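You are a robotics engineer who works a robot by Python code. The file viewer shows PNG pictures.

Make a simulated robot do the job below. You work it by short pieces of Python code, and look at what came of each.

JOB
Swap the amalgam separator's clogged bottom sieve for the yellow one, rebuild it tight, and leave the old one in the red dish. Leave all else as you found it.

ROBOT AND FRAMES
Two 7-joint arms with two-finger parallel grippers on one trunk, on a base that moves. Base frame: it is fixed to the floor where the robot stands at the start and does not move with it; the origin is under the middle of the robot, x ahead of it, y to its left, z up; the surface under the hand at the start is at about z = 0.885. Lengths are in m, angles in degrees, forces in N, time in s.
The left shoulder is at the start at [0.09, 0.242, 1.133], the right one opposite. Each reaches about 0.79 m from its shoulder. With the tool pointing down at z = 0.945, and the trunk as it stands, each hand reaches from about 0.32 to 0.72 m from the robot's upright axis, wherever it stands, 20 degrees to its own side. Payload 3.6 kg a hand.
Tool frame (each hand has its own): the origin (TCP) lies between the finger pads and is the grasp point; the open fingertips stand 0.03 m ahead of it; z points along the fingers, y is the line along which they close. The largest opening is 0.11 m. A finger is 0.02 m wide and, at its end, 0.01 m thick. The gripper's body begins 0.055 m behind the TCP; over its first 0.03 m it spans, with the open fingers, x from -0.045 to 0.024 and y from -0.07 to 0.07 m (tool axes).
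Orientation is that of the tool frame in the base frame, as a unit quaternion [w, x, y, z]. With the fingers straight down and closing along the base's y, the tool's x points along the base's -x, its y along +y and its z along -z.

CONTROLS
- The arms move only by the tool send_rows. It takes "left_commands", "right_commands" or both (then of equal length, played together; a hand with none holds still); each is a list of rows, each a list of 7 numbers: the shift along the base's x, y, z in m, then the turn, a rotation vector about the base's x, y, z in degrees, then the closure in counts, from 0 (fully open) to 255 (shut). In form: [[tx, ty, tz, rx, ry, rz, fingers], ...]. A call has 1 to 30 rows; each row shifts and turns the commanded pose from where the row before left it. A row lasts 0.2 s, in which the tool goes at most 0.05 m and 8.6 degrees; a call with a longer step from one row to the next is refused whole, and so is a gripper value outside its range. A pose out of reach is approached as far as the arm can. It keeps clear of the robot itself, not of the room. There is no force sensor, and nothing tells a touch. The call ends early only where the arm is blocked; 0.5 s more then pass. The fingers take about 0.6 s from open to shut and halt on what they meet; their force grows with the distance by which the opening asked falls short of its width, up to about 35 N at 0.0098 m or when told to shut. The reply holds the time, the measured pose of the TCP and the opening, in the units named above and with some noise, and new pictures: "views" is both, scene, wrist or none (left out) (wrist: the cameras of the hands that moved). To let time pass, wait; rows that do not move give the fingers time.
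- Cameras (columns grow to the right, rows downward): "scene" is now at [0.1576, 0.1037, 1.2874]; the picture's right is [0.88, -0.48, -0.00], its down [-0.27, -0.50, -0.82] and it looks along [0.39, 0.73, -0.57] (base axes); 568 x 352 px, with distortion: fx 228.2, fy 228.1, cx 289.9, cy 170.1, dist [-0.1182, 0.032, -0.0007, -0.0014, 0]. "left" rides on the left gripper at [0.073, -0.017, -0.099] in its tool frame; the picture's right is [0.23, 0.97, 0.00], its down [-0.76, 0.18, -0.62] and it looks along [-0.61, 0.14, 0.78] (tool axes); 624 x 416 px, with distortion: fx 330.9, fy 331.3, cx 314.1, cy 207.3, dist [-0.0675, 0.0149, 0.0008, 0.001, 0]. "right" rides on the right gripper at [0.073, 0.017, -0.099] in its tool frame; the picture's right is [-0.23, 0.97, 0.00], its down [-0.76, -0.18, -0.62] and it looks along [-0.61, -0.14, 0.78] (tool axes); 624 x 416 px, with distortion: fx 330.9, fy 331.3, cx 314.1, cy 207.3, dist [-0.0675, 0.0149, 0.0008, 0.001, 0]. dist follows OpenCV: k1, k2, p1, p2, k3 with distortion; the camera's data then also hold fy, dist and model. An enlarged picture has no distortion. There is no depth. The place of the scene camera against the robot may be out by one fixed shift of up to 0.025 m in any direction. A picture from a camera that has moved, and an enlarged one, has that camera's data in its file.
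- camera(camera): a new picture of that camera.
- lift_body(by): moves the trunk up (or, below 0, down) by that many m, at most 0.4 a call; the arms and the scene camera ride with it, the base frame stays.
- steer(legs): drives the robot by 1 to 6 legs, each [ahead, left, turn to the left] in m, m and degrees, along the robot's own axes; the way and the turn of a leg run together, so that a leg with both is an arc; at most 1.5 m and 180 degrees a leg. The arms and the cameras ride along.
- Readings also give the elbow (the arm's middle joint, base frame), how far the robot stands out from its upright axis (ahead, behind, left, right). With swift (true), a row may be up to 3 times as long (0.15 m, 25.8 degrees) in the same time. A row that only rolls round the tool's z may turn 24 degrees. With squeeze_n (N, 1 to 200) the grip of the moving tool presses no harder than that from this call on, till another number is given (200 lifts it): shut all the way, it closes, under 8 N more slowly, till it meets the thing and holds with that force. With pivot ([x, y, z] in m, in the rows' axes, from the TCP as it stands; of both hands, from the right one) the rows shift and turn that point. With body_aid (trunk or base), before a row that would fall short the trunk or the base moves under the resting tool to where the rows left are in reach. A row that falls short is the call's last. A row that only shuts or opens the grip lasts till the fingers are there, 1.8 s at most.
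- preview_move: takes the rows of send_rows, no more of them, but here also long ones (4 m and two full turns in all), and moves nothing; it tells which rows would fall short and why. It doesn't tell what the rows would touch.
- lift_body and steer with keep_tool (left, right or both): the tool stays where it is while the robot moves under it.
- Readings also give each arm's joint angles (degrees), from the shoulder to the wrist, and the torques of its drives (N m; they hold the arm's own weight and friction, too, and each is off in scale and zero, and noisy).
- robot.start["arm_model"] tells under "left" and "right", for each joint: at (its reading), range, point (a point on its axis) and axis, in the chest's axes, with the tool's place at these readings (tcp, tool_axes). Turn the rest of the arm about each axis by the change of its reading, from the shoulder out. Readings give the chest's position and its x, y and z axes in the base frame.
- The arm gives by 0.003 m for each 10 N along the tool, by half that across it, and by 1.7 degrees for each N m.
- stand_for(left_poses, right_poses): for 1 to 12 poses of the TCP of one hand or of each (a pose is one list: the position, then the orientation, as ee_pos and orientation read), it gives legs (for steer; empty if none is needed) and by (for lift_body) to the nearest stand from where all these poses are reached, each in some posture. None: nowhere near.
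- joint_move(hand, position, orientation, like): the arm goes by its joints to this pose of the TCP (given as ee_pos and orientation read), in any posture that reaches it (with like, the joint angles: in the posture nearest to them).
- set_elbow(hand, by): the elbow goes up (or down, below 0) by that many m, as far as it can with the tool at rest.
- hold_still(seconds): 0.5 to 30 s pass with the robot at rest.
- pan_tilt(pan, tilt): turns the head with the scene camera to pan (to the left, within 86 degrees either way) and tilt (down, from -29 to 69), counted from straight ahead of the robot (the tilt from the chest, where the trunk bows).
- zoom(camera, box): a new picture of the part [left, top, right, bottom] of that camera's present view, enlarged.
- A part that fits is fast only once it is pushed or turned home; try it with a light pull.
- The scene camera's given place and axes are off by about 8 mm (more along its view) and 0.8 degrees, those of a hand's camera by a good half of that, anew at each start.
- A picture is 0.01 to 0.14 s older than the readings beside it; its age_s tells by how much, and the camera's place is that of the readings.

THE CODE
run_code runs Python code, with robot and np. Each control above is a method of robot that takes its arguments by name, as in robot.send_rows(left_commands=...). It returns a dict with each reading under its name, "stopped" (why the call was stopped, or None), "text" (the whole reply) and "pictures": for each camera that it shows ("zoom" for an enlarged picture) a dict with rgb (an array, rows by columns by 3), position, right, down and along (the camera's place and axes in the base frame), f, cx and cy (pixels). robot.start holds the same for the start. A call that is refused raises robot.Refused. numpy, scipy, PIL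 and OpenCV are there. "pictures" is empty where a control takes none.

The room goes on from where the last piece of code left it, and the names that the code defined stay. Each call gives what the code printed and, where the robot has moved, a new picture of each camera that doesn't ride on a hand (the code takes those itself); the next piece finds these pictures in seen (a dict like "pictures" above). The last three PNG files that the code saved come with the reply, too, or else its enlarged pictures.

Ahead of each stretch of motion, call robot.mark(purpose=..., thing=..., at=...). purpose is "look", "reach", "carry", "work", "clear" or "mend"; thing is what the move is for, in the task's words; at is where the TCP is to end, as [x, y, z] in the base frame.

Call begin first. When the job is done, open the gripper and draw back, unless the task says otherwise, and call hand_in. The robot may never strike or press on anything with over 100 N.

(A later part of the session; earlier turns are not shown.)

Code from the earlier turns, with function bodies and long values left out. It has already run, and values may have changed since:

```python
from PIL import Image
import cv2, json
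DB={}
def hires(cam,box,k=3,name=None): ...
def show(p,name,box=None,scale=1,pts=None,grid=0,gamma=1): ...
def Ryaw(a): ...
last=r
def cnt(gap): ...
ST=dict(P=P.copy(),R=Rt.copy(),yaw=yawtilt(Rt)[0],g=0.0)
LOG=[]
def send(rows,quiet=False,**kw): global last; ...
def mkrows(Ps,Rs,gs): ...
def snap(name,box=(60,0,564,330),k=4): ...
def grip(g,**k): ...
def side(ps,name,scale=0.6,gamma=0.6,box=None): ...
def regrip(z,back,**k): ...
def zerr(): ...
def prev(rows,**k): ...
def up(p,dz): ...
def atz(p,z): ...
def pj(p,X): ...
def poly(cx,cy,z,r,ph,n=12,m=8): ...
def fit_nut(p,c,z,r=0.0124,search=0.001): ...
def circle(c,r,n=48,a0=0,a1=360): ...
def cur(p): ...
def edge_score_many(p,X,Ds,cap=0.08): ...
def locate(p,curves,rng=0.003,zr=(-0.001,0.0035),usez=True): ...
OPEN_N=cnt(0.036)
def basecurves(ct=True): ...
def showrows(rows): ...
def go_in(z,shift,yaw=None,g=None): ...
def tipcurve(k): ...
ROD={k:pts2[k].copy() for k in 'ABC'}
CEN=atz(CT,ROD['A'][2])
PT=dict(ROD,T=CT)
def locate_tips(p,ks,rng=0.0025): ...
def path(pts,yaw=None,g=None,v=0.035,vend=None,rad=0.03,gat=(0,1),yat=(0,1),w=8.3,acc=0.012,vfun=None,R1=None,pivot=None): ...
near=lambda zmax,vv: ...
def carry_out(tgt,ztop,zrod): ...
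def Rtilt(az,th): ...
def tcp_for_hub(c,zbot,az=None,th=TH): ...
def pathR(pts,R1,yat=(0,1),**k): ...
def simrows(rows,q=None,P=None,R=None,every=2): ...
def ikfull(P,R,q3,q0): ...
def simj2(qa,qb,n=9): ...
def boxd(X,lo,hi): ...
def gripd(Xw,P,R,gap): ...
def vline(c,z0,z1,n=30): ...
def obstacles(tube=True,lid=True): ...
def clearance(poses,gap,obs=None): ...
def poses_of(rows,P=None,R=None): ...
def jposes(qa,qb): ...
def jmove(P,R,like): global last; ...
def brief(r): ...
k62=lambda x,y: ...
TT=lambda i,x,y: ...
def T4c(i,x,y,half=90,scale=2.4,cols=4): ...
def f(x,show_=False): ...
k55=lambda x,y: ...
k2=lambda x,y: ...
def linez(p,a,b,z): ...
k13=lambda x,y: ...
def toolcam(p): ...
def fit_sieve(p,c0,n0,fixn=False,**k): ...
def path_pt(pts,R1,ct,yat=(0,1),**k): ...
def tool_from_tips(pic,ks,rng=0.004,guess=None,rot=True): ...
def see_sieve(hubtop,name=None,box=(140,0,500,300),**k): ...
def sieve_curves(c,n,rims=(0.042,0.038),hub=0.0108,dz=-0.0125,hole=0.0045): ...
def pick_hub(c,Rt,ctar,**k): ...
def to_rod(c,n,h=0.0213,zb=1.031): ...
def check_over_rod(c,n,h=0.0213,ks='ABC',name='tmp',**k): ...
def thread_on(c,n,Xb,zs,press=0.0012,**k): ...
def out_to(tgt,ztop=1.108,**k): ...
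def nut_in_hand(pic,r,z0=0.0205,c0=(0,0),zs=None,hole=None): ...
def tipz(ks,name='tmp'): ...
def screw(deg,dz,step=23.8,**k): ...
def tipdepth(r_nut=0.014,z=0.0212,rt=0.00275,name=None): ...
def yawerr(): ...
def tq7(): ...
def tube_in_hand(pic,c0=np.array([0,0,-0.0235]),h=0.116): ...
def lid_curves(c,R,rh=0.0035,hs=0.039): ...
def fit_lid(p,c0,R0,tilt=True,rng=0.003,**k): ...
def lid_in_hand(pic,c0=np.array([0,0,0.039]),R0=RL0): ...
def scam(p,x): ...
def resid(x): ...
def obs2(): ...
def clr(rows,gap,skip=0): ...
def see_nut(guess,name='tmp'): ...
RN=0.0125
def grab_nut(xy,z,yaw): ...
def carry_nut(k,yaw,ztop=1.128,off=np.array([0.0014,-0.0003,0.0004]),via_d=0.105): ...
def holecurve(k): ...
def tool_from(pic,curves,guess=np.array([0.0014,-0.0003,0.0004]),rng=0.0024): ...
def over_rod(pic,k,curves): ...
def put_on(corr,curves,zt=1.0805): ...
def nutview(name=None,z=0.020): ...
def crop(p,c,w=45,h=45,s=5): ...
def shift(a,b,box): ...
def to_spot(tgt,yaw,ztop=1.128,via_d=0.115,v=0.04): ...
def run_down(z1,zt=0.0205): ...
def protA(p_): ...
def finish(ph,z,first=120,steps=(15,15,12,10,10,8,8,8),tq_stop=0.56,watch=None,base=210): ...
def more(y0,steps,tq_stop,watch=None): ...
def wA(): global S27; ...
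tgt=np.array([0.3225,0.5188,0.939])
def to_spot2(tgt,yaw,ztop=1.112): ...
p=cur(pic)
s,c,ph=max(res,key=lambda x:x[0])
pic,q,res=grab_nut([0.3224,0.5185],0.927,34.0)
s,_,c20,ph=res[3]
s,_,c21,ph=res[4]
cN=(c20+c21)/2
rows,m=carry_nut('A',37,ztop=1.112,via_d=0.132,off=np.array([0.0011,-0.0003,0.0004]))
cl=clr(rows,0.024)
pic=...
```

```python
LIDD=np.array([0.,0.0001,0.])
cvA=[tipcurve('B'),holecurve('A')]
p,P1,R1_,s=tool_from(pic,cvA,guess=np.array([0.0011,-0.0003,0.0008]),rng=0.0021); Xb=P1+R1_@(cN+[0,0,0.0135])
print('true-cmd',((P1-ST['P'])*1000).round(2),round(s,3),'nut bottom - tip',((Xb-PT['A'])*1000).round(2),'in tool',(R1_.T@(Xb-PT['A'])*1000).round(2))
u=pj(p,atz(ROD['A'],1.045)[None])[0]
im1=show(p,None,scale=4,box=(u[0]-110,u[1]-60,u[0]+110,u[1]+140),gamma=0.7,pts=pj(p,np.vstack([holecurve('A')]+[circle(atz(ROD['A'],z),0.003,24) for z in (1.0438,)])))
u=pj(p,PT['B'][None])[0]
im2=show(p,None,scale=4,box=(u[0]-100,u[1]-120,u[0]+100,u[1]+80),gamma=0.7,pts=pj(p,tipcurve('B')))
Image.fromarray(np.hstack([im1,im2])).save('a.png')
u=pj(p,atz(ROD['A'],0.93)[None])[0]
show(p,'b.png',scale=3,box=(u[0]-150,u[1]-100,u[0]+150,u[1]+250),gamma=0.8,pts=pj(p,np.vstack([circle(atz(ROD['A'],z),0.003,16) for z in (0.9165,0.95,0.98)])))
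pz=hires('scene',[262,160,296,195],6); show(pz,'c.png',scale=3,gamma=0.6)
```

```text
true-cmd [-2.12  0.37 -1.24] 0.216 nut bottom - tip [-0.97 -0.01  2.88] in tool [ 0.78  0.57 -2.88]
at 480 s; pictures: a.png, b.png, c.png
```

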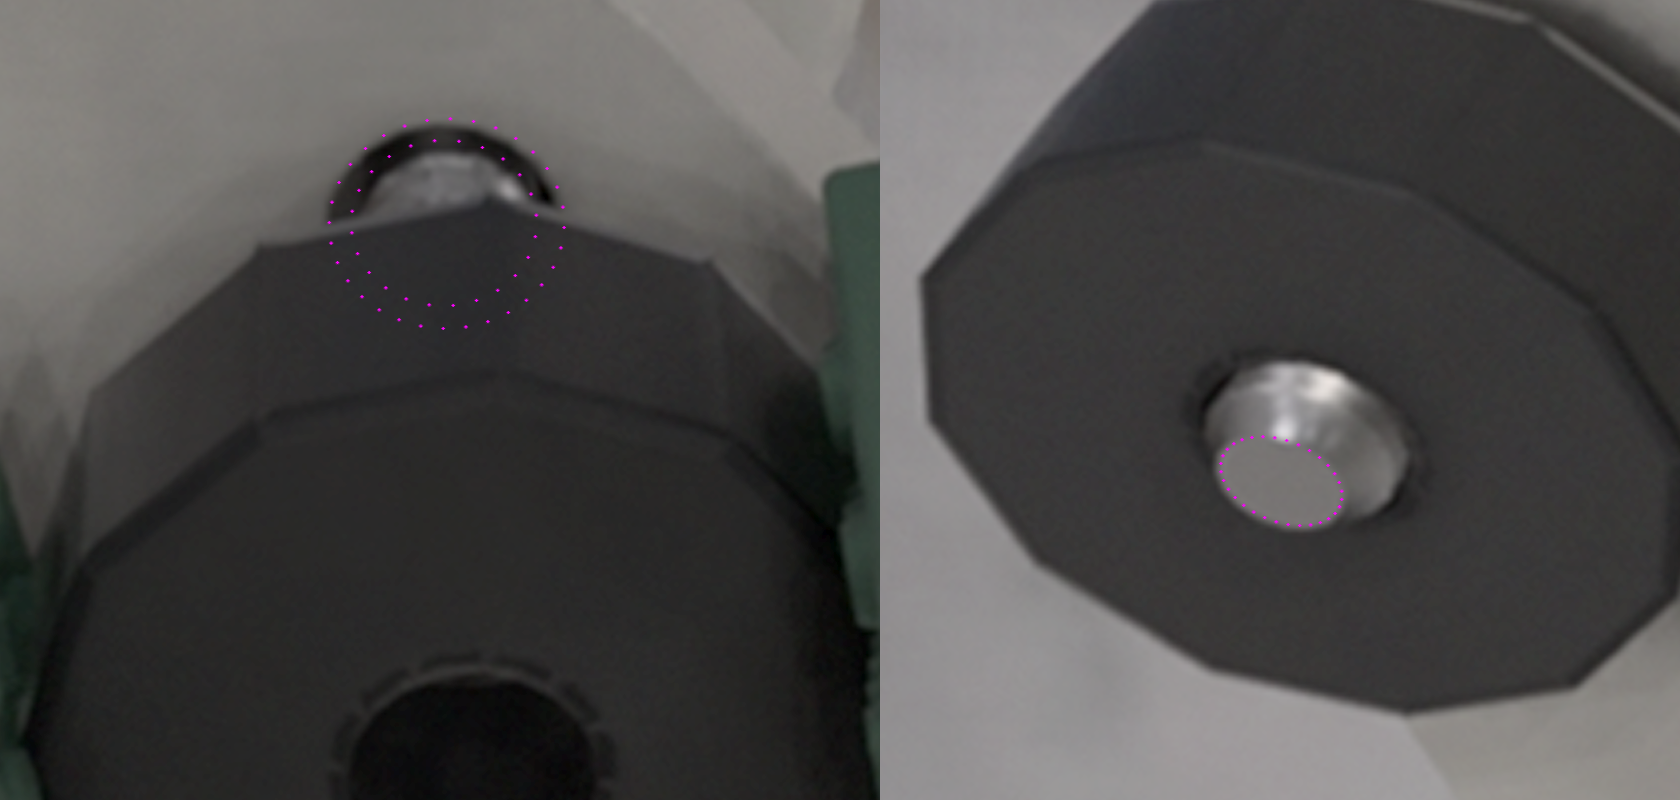

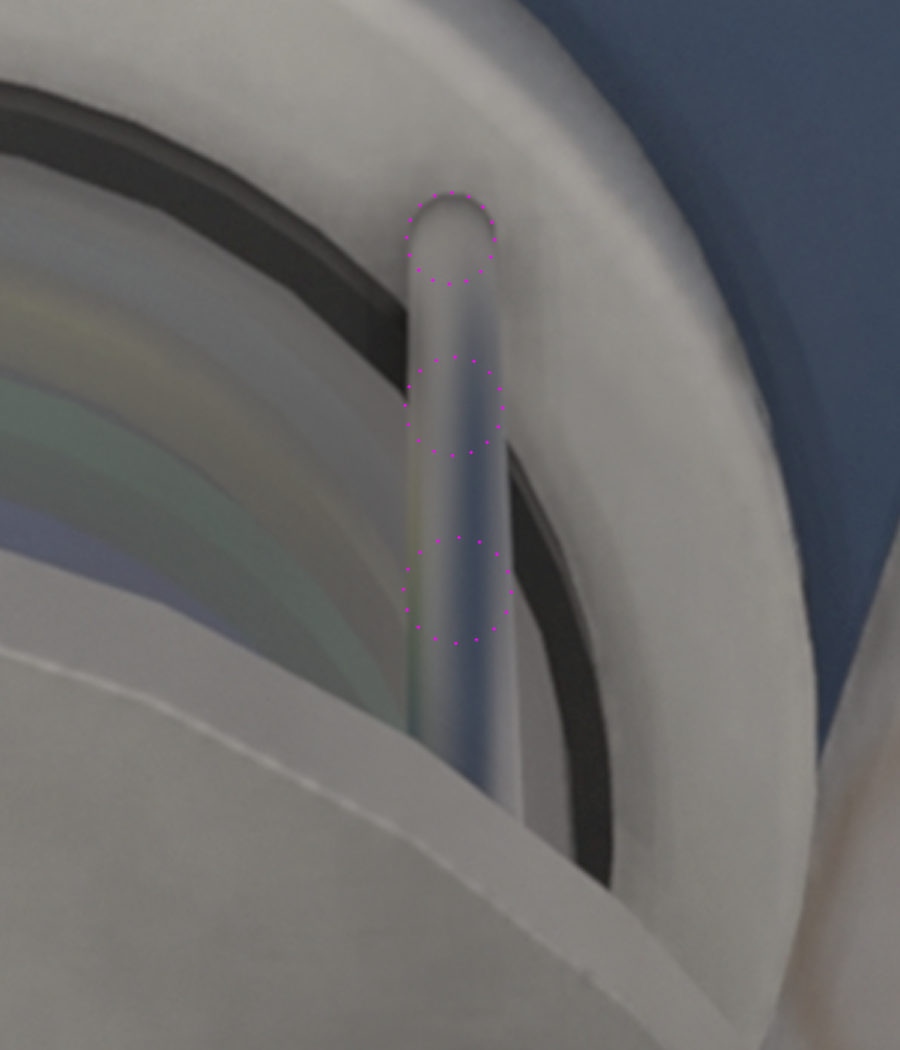

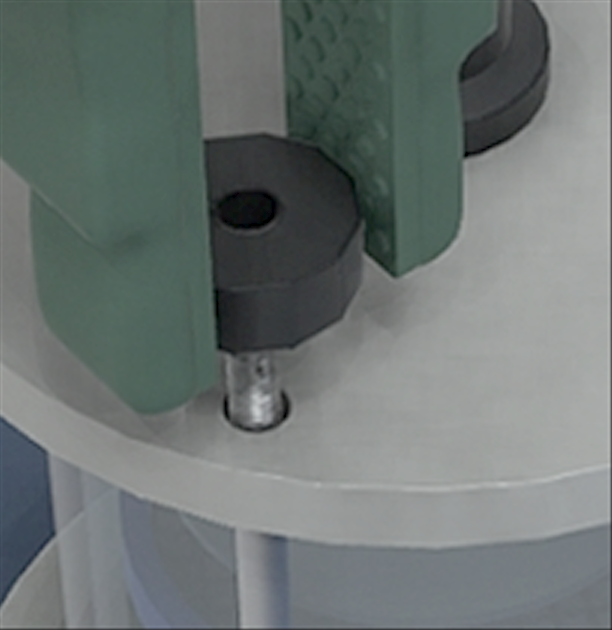

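```python
def screw_orbit(deg,dz,c,step=23.8):
    n=int(np.ceil(abs(deg)/step)); c=np.r_[c[:2],0]; y0=ST['yaw']; A=ST['P']+Ryaw(y0)@c
    ys=y0+deg*np.arange(1,n+1)/n; Ps=np.array([A-Ryaw(y)@c+[0,0,dz*(i+1)/n] for i,y in enumerate(ys)])
    rows=mkrows(Ps,[Ryaw(y) for y in ys],np.full(n,ST['g']))
    try: send(rows)
    except robot.Refused as e: print('plain rows refused'); send(rows,swift=True)
    return A
if put_on([0.0010,0.0001],cvA,zt=1.0823):
    robot.mark(purpose='work',thing='black nut',at=[float(ROD['A'][0]),float(ROD['A'][1]),1.078])
    pa,c,ph,s=nutview(z=0.0205); print(c,ph,s)
    AX=screw_orbit(-330,-0.0009,np.array([-0.0009,-0.0001]))
    pb,c,ph,s=nutview(z=0.0205); print(c,ph,s)
    side([pa,pb],'a.png',scale=0.9,gamma=0.5); print(AX-atz(ROD['A'],0))
```

```text
half on: true-cmd [-0.87  0.09 -1.6 ] 0.195 -1.83
t=481.5 P=[0.386  0.6156 1.0816] err(mm)=[-0.1 -0.6 -0.7] read=[-0.2 -1.1 -0.7] rot err=[-0.14 -0.05  0.15] gap=0.0229 q=[117.4, 24.0, -118.4, 97.4, -94.9, 82.8, -157.4] tq=[15.99, -0.88, 4.74, -2.67, -0.06, 0.06, -0.22] elbow=[0.3279, 0.3476, 1.3608] stopped=None
on: true [0.384  0.6167 1.0818] true-cmd [-2.07  0.55 -0.49] 0.163 -0.71
[-0.001  -0.0001  0.0205] 17.254615112879698 0.24152068073383673
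t=484.8 P=[0.3859 0.617  1.0819] err(mm)=[-0.5  1.1  0.5] read=[ 0.5  1.  -0.4] rot err=[ 0.13  0.14 -0.16] gap=0.0222 q=[107.2, 27.7, -104.9, 97.1, -108.8, 95.4, 170.1] tq=[15.97, 0.08, 4.7, -1.65, -0.28, 0.2, -0.18] elbow=[0.3372, 0.3336, 1.319] stopped=None
[-0.0007 -0.0001  0.0205] 20.389408325331807 0.22534591325029477
[ 0.0019 -0.0003  1.0823]
at 485 s; pictures: scene, a.png
```

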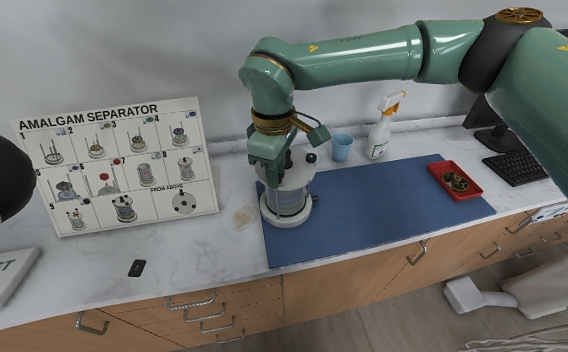

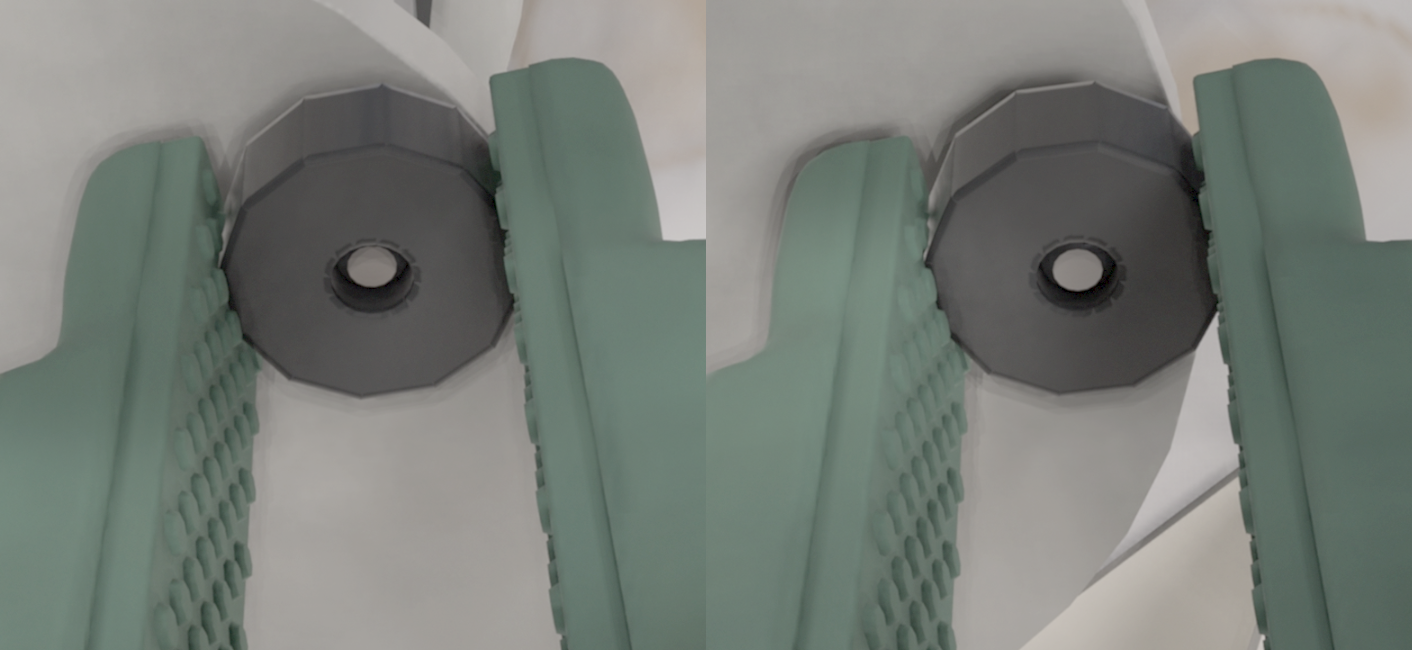

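```python
dxy=AX[:2]-ST['P'][:2]; n=15
send([[0,0,0,0,0,0,OPEN_N]]+[[dxy[0]/n,dxy[1]/n,0.0008/n,0,0,336/n,OPEN_N]]*n,quiet=True); grip(255,quiet=True)
zt=0.0205; z=None
for i in range(3):
    if i: regrip(z,330,quiet=True)
    g0=last['right_finger_gap']; screw(-330,-0.00092,quiet=True)
    pc,c,ph,s=nutview(z=zt); zn=zt+c[0]/0.65
    print(g0,last['right_finger_gap'],'zerr',round(zerr(),1),'tq',round(tq7()+0.19,2),'nut z in tool',round(zn,4),'phase',round(ph,1),last['right_joint angles'][6],last['stopped'])
    if last['stopped']: break
    dz=float(np.clip(zt-zn,-0.001,0.0015)); z=ST['P'][2]+(dz if abs(dz)>0.0007 else 0)
side([pb,pc],'a.png',scale=0.9,gamma=0.5); print(ST['P'],ST['yaw'],z)
```

```text
0.0239 0.0234 zerr -0.4 tq 0.03 nut z in tool 0.0207 phase 27.2 164.1 None
0.0234 0.0234 zerr -1.3 tq -0.01 nut z in tool 0.0204 phase 27.2 164.7 None
0.0221 0.0223 zerr -1.7 tq 0.02 nut z in tool 0.02 phase 25.2 164.5 None
[0.3869 0.6167 1.0794] -287.0000000000001 1.0794399999999966
at 508 s; pictures: scene, a.png
```

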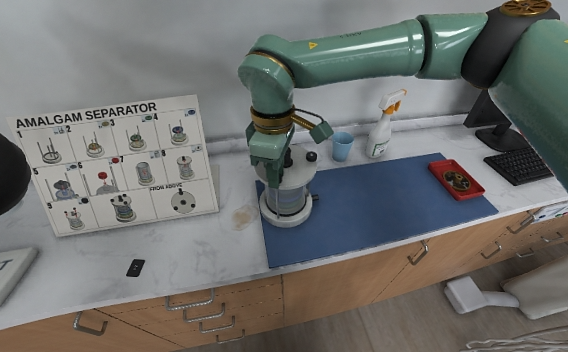

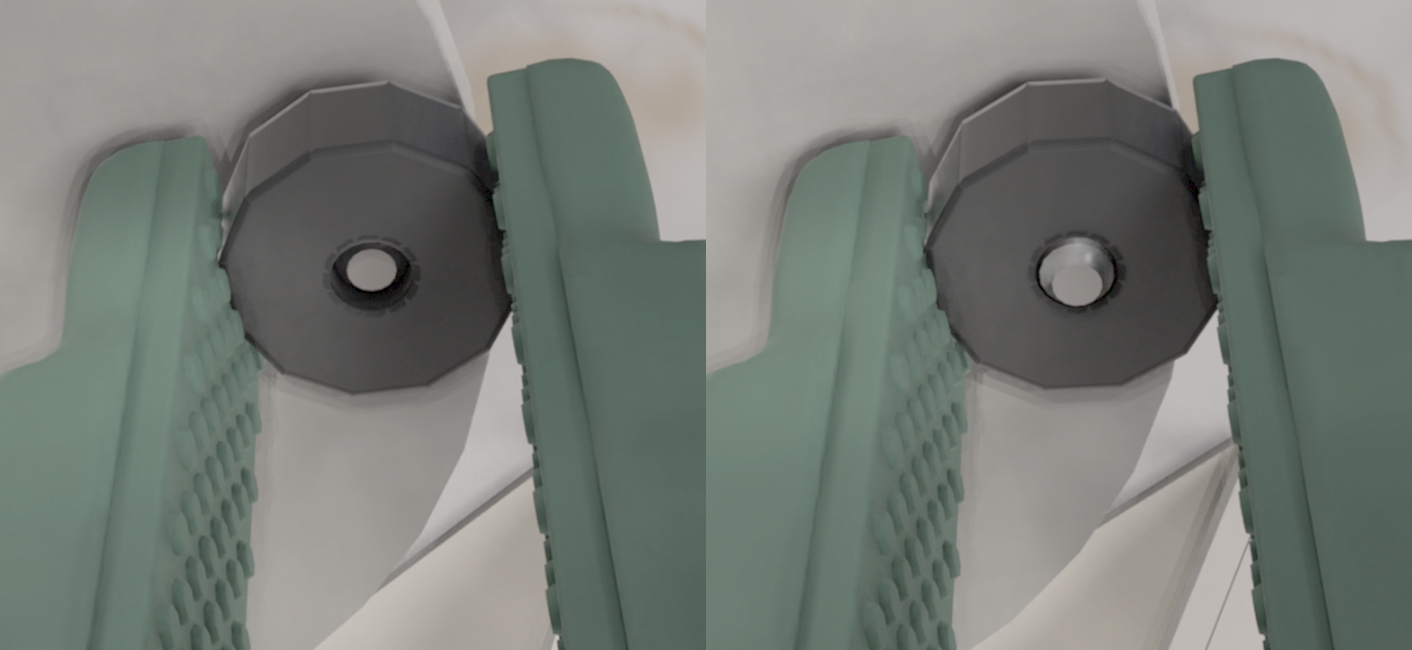

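```python
regrip(z,225,quiet=True); print('gap',last['right_finger_gap'],'idle',tq7(),'yaw',ST['yaw'])
y0=ST['yaw']; screw(-142,-0.0003,quiet=True); print(round(ST['yaw']-y0),round(tq7()+0.19,2),round(yawerr(),2))
pd=more(y0,(20,14,12,10,10,8),0.52)
side([pc,pd],'a.png',scale=0.9,gamma=0.5)
```

```text
gap 0.0223 idle -0.21 yaw -62.000000000000114
-142 0.2 0.57
-162 0.35 0.82 0.0222 phase 6.7 0.235 None 
-176 0.51 1.18 0.0223 phase 4.8 0.245 None 
-188 0.4 0.78 0.0233 phase 27.1 0.268 None 
-198 0.28 0.71 0.0239 phase 15.5 0.266 None 
-208 0.12 0.0 0.0233 phase 7.0 0.264 None 
-216 0.04 0.13 0.0226 phase 27.4 0.248 None
at 516 s; pictures: scene, a.png
```

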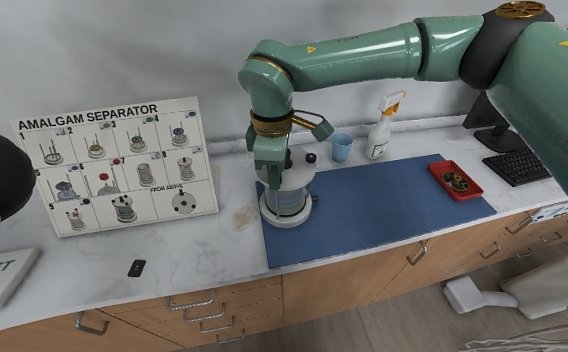

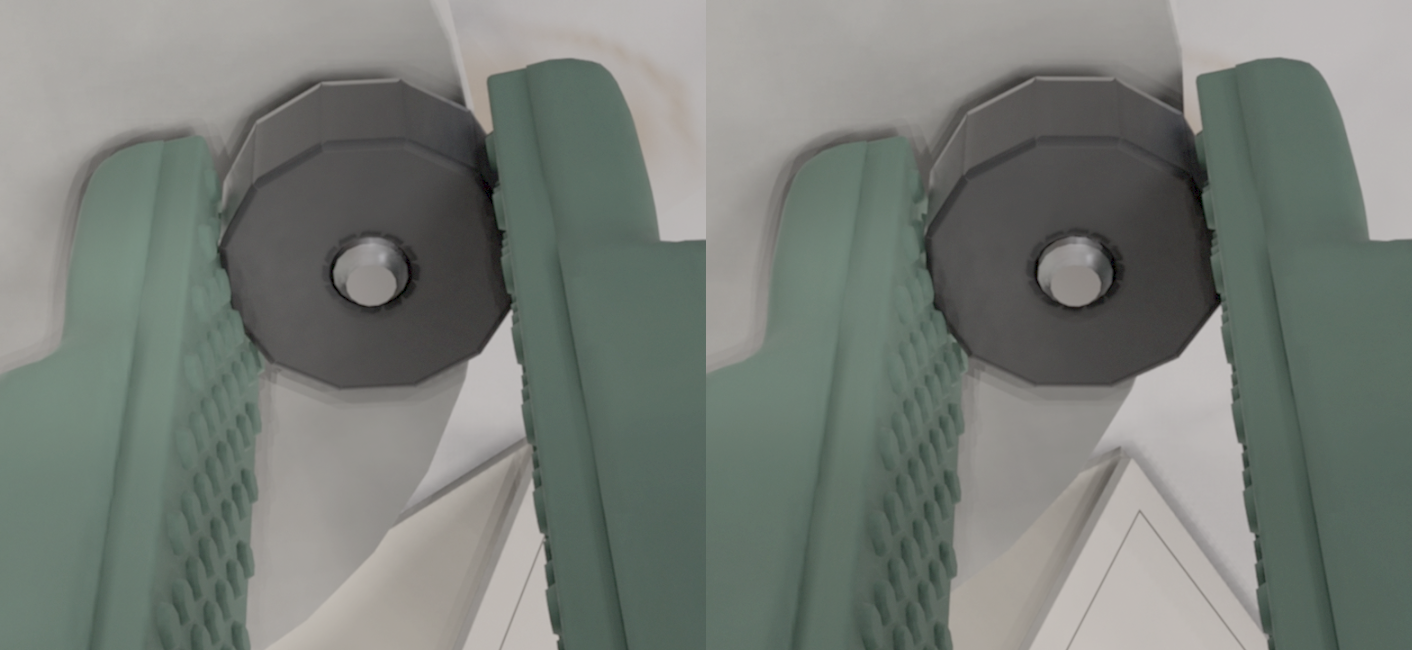

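```python
robot.mark(purpose='clear',thing='black nut',at=[float(ROD['A'][0]),float(ROD['A'][1]),1.124])
grip(OPEN_N,quiet=True); print([((np.array(r_['right_ee_pos'])-s_['P'])*1000).round(1) for s_,r_ in LOG[-5:]])
robot.mark(purpose='reach',thing='black nut',at=[float(ROD['C'][0]),float(ROD['C'][1]),1.078])
E=np.array([0.4868,0.6338,1.0797])
rows=path([atz(ST['P'],1.127),atz(E,1.127),E],yaw=-244,yat=(0.25,0.75),v=0.035,rad=0.02,vend=0.004)
prev(rows); cl=clr(rows,0.036); print(cl)
if cl['spout']>0.006:
    send(rows)
    pc,c,ph,s=nutview(z=0.0205); print(c,ph,s); show(pc,'a.png',gamma=0.5)
```

```text
[array([-0.5,  0.3, -1.5]), array([-0.6,  0.5, -1.4]), array([-0.7,  0.6, -1.4]), array([ 0.3,  0.1, -2.7]), array([ 0.2, -0.3, -2.8])]
9 every row is in reach
{'A': 0.0131, 'B': 0.0675, 'C': 0.0139, 'spout': 0.0081, 'lid': 0.0057, 'tube': 0.0202, 'base': 0.132, 'outlet': 0.1554, 'bottle': 0.2501, 'cup': 0.2462}
t=519.1 P=[0.4849 0.6336 1.0774] err(mm)=[-1.9 -0.2 -2.3] read=[-1.9 -0.3 -1.8] rot err=[0.14 0.03 0.16] gap=0.0357 q=[106.3, 17.7, -110.2, 67.1, -101.6, 94.5, 99.8] tq=[18.96, -0.53, 4.97, -1.66, 0.04, -0.07, -0.17] elbow=[0.3373, 0.3904, 1.3129] stopped=None
[ 0.0011 -0.0018  0.0205] 7.327564982233744 0.28211793376440514
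at 519 s; pictures: scene, a.png
```

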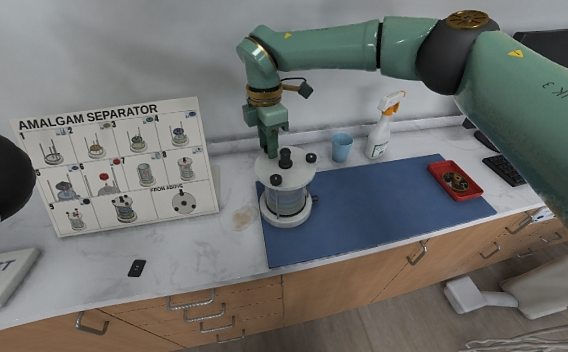

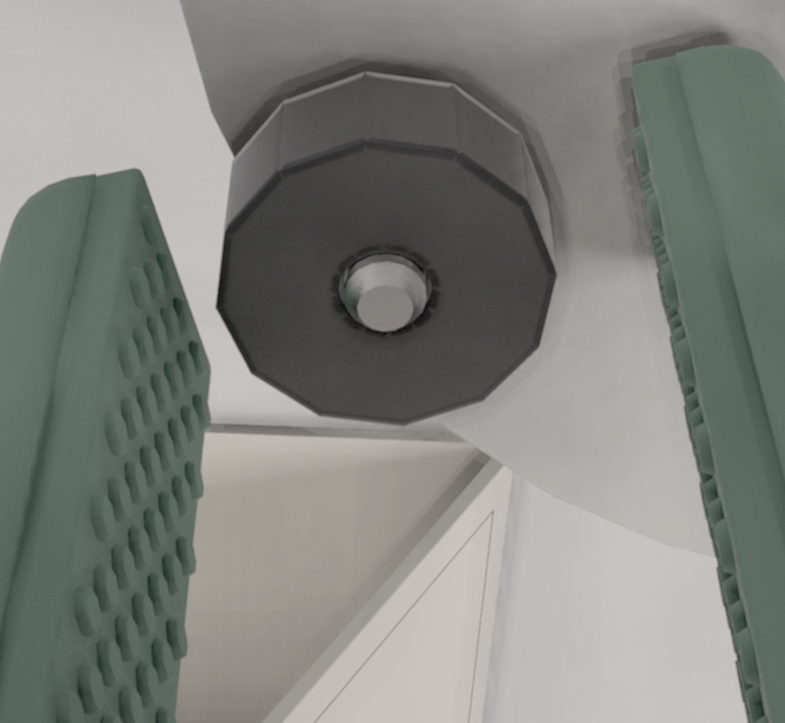

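```python
d=ST['R']@np.array([0.0012,-0.0016,0])
send([[d[0],d[1],0,0,0,1.0,cnt(0.031)]],quiet=True); grip(255,quiet=True); print(last['right_finger_gap'],tq7())
robot.mark(purpose='work',thing='black nut',at=[float(ROD['C'][0]),float(ROD['C'][1]),1.078])
y0=ST['yaw']; tqs=[]
for d_ in (10,7,6,6,6,6):
    screw(-d_,0,quiet=True); pd,c,ph,s=nutview(z=0.0205); t_=tq7()+0.19
    print(round(ST['yaw']-y0),round(t_,2),round(yawerr(),2),last['right_finger_gap'],'phase',round(ph,1),c.round(4),last['stopped'])
    if last['stopped'] or t_>0.47 or (tqs and t_<max(tqs)-0.06): break
    tqs.append(t_)
side([pc,pd],'a.png',scale=0.9,gamma=0.5)
```

```text
0.022 -0.23
-10 0.54 1.39 0.0226 phase 5.5 [-0.0006 -0.0001  0.0205] None
at 521 s; pictures: scene, a.png
```

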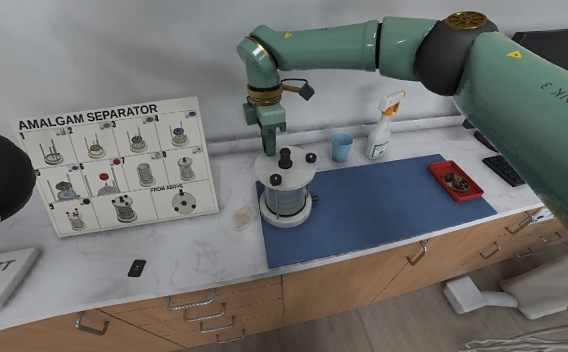

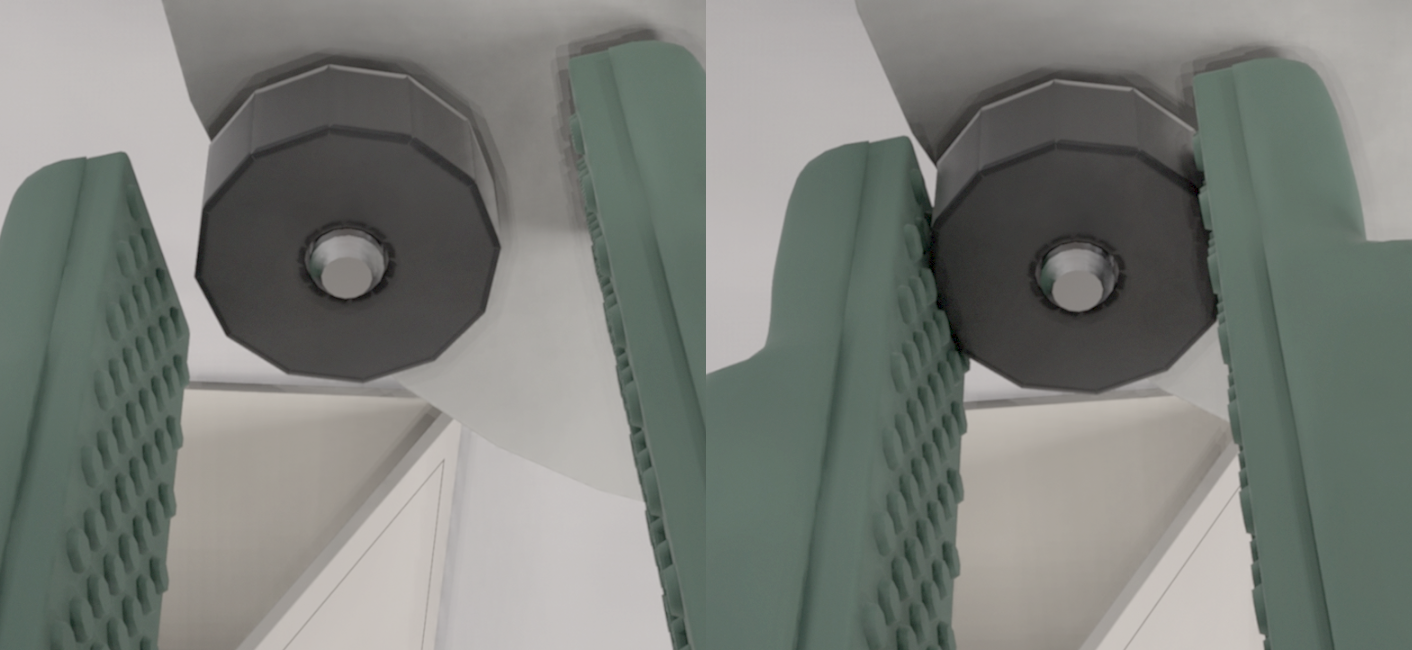

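```python
E=np.array([0.35,0.40,1.145])
robot.mark(purpose='clear',thing='amalgam separator',at=[float(x) for x in E])
grip(OPEN_N,quiet=True)
rows=path([atz(ST['P'],1.142),E],yaw=-215,yat=(0.3,1),g=0,gat=(0.4,1),v=0.04,rad=0.022)
prev(rows); ps=poses_of(rows); gs=np.repeat([0.11*(1-r_[6]/255) for r_ in rows],2); mn={}
for ps_,g_ in zip(ps,gs):
    for k_,v_ in clearance([ps_],g_,obs2()).items(): mn[k_]=min(mn.get(k_,9),v_[0])
print(mn)
if mn['spout']>0.006:
    send(rows)
    SF=hires('scene',[245,130,335,235],6,'SF'); show(SF,'a.png',scale=1.6,gamma=0.8)
    pic=snap('hF',box=(0,0,624,416),k=3); show(pic,'b.png',scale=0.7,gamma=0.8)
    SG=hires('scene',[0,80,568,300],3,'SG'); show(SG,'c.png',scale=min(1,1900/SG['rgb'].shape[1]),gamma=0.8)
```

```text
12 every row is in reach
{'A': 0.068, 'B': 0.0519, 'C': 0.012, 'spout': 0.012, 'lid': 0.0117, 'tube': 0.0258, 'base': 0.138, 'outlet': 0.1621, 'bottle': 0.2442, 'cup': 0.243}
t=524.5 P=[0.3492 0.3973 1.1416] err(mm)=[-0.8 -2.7 -3.4] read=[-1.5 -0.4 -2.4] rot err=[-0.09 -0.08  0.03] gap=0.1097 q=[132.6, 67.2, -119.3, 125.2, -108.7, 105.3, 74.2] tq=[9.91, -5.98, 4.91, -1.46, 0.02, -0.04, -0.21] elbow=[0.2318, 0.1331, 1.3391] stopped=None
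at 524 s; pictures: scene, a.png, b.png, c.png
```

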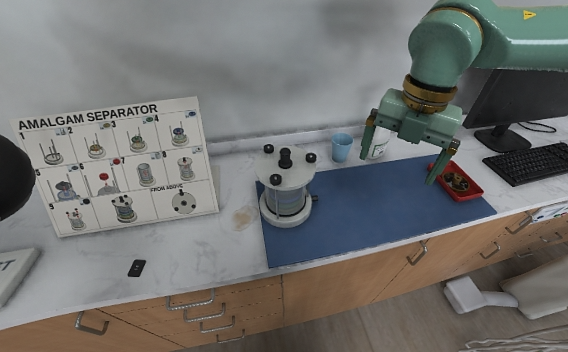

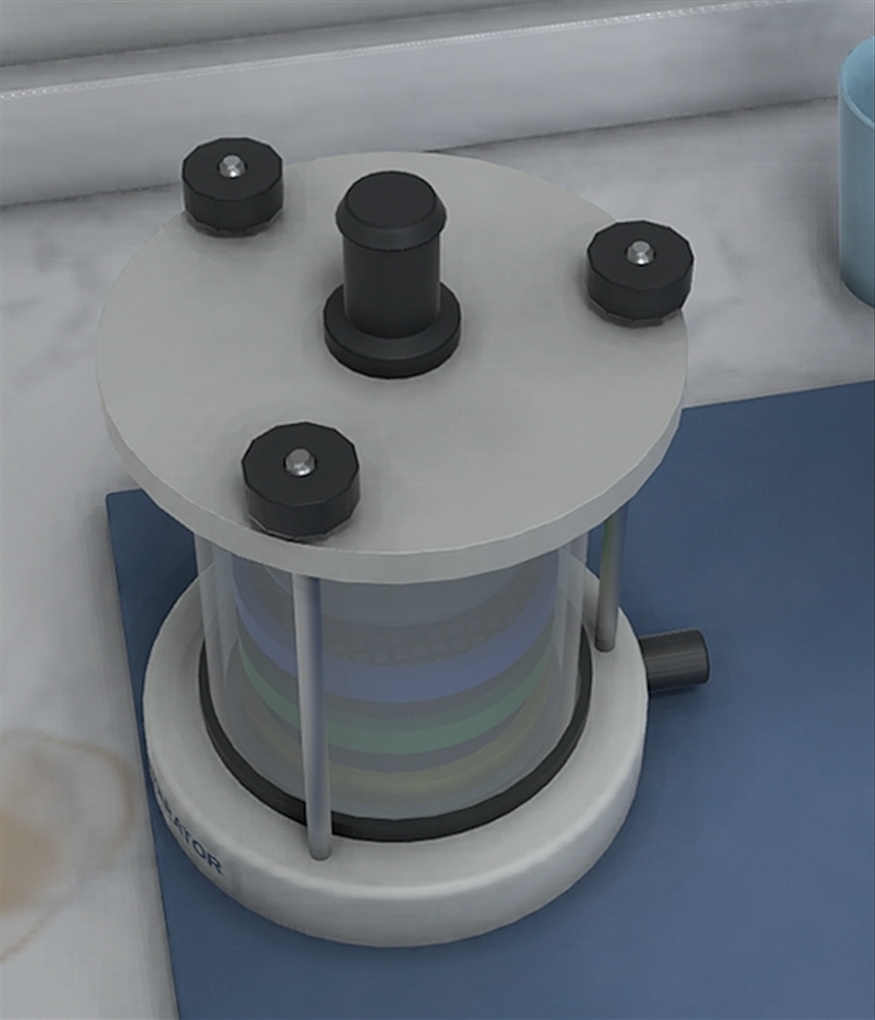

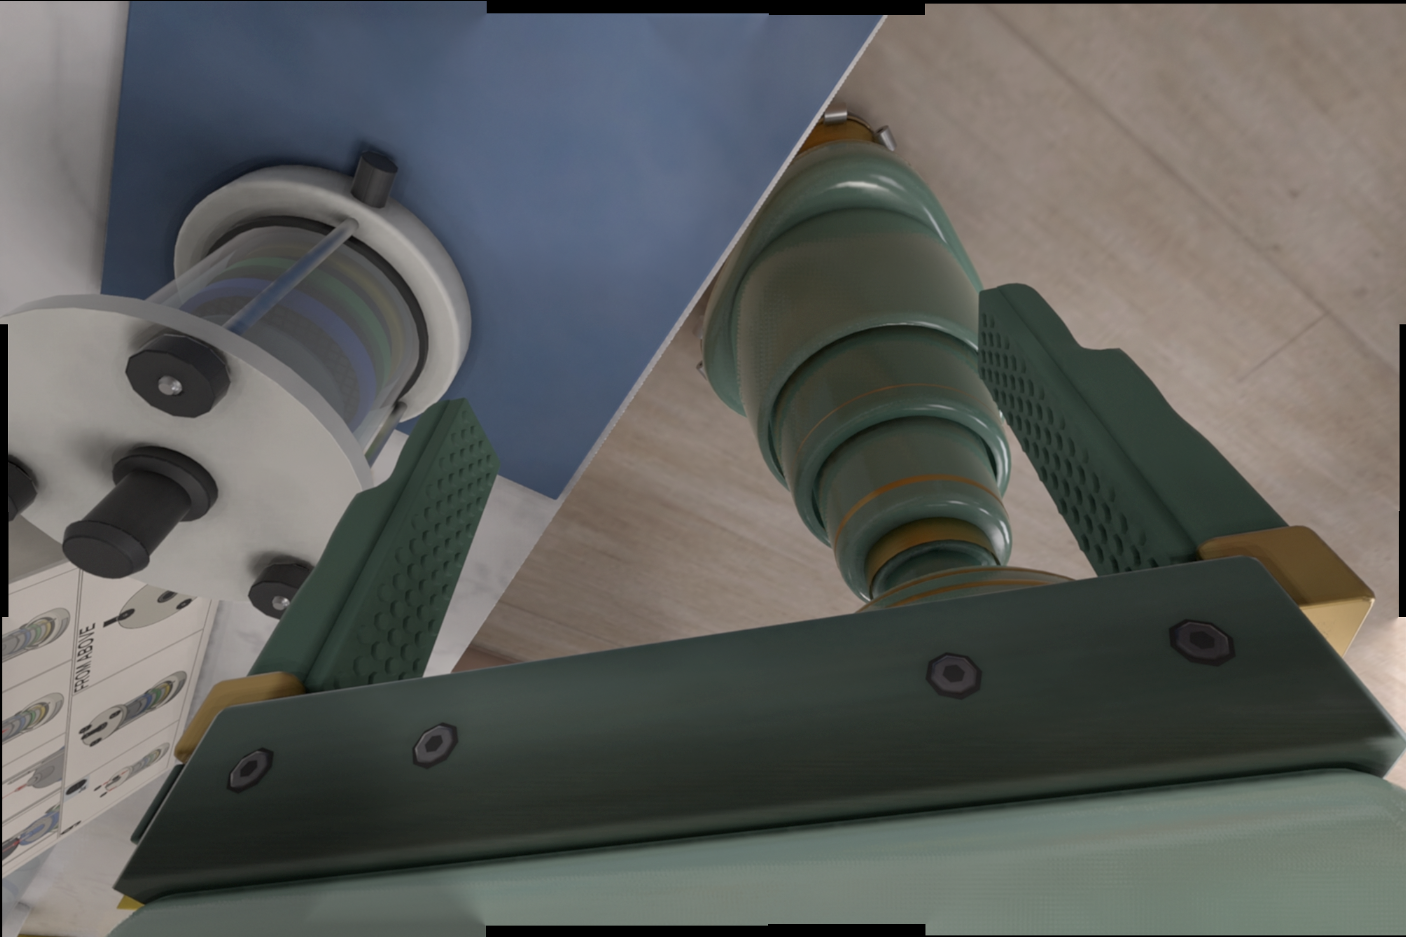

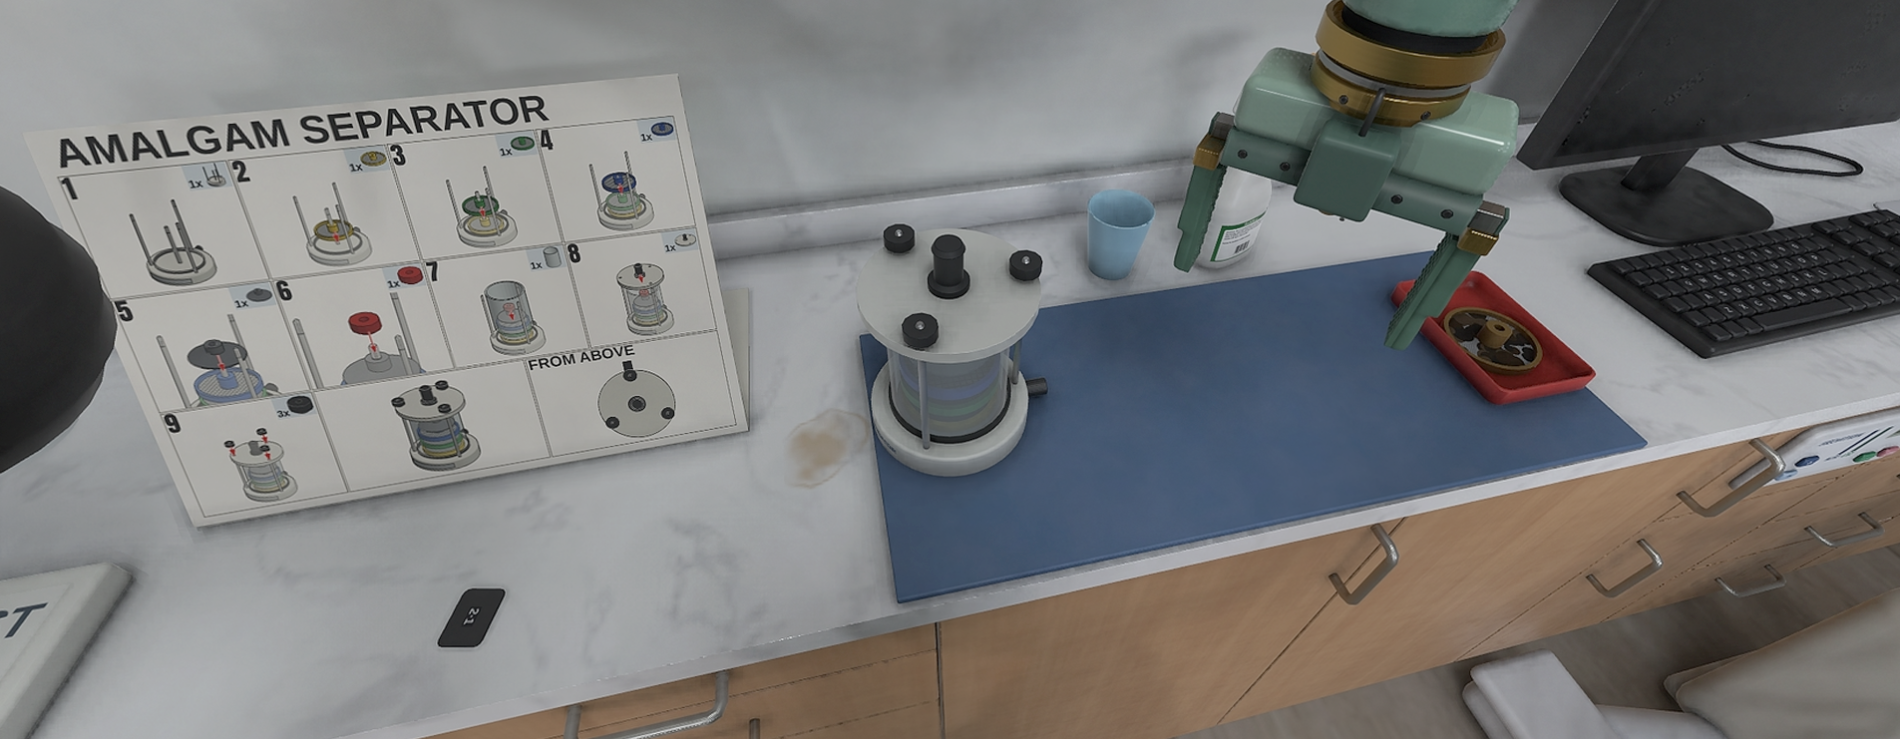

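```python
for k_ in ['S1','S2','S3','S4','S5','S6']: print(k_,DB[k_]['rgb'].shape,np.round(DB[k_]['position'],3),np.round(DB[k_]['along'],3),round(DB[k_]['f']))
def view(p,X,half,size=620):
    u=pj(p,np.array(X)[None])[0]; dist=(np.array(X)-p['position'])@np.array(p['along']); h=half*p['f']/dist
    im=show(p,None,box=(u[0]-h,u[1]-h,u[0]+h,u[1]+h),scale=size/(2*h),gamma=0.8); return cv2.resize(im,(size,size))
Image.fromarray(np.hstack([view(DB[k_],atz(CEN,0.99),0.115) for k_ in ('S2','S3','SF')])).save('a.png')
pz=hires('scene',[420,150,495,210],6); show(pz,'b.png',scale=1.6,gamma=0.8)
show(DB['S2'],'c.png',scale=1,gamma=0.8)
```

```text
S1 (666, 1471, 3) [0.107 0.104 1.419] [ 0.392  0.726 -0.566] 685
S2 (974, 1516, 3) [0.149 0.065 1.42 ] [ 0.694  0.452 -0.56 ] 570
S3 (669, 1596, 3) [0.059 0.58  1.402] [ 0.717 -0.043 -0.696] 1141
S4 (638, 547, 3) [0.058 0.58  1.404] [ 0.717 -0.043 -0.696] 1369
S5 (638, 547, 3) [0.058 0.58  1.404] [ 0.717 -0.043 -0.696] 1369
S6 (668, 1126, 3) [0.059 0.58  1.4  ] [ 0.717 -0.043 -0.696] 913
at 524 s; pictures: a.png, b.png, c.png
```

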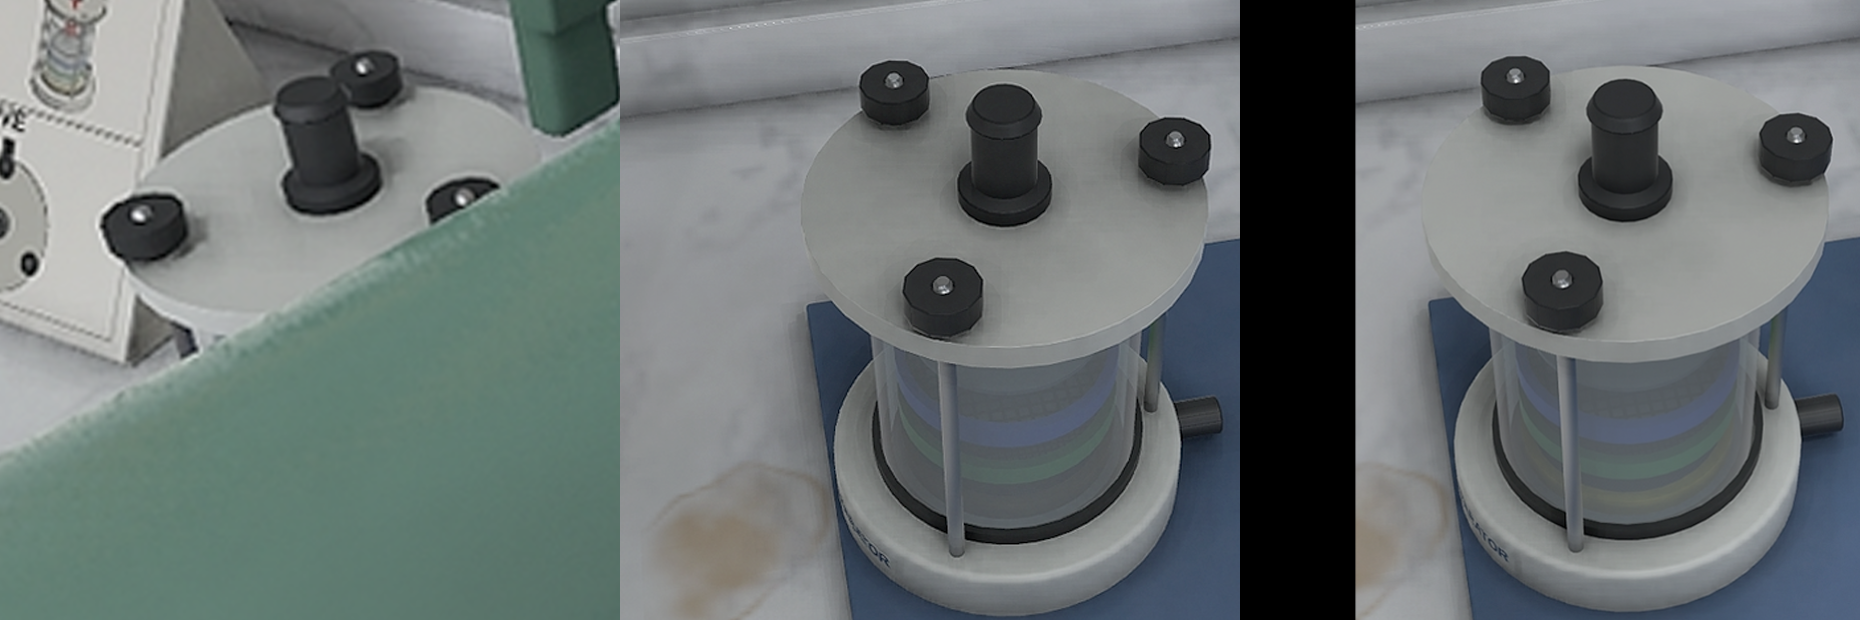

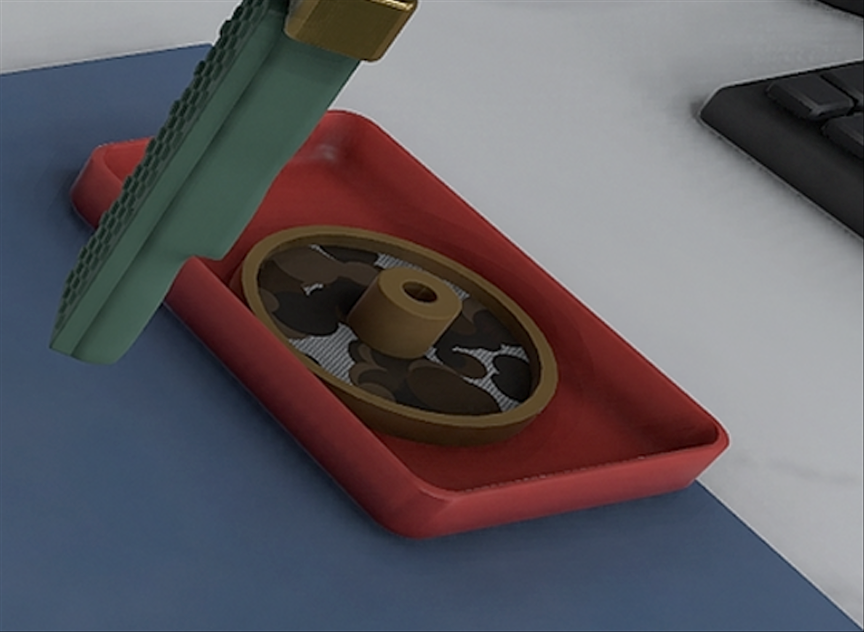

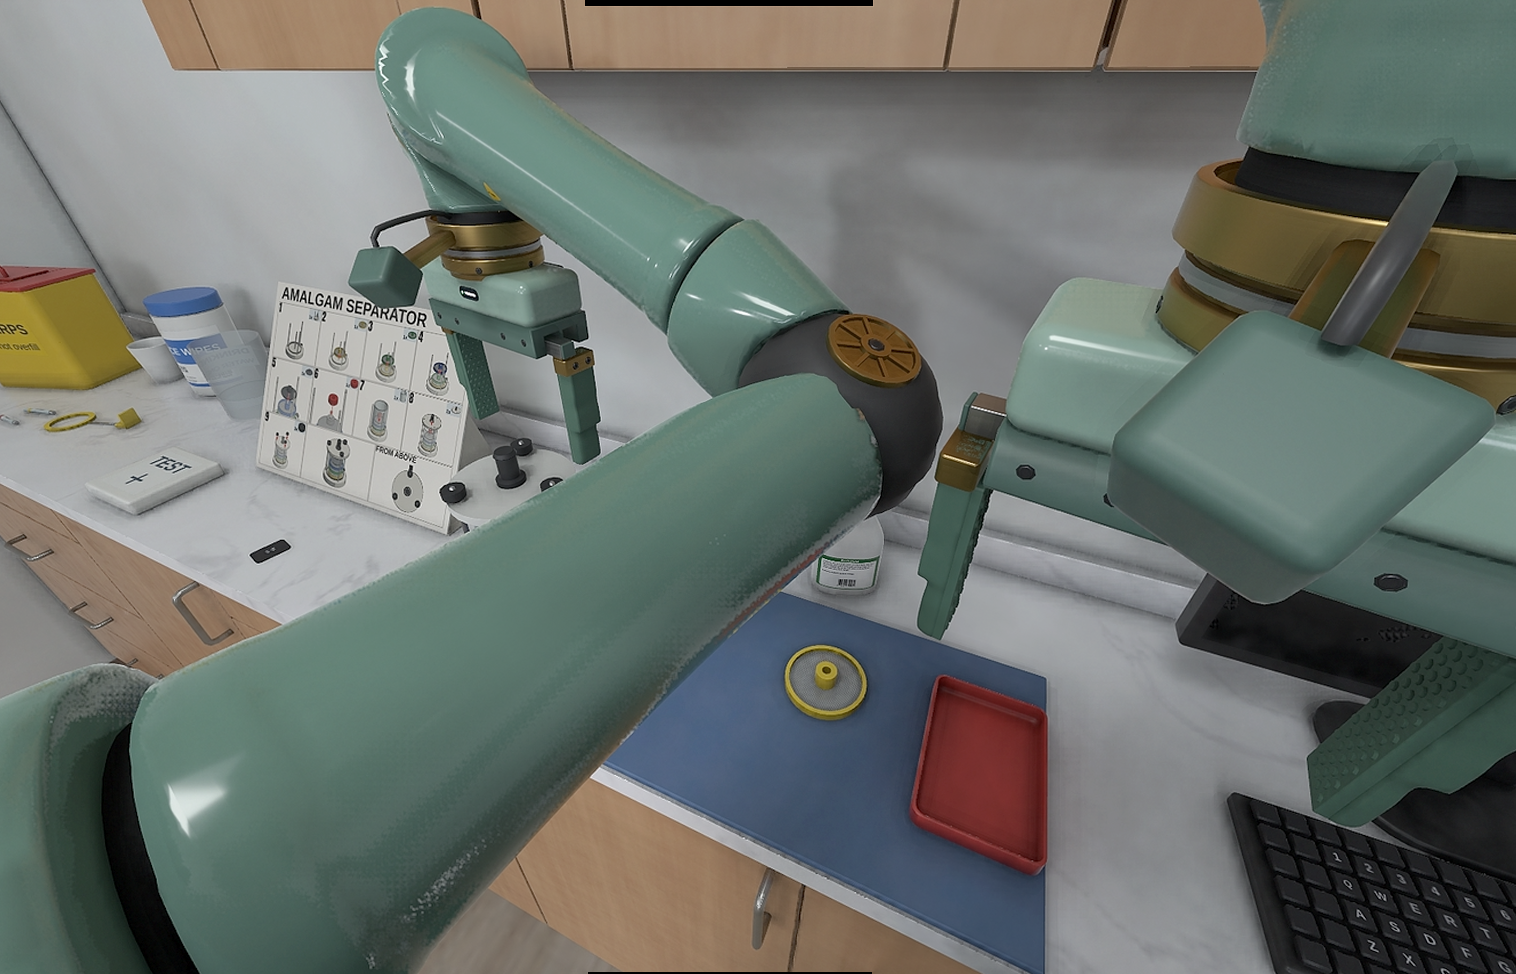

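Request:
hand_in()

```text
Handed in.
```

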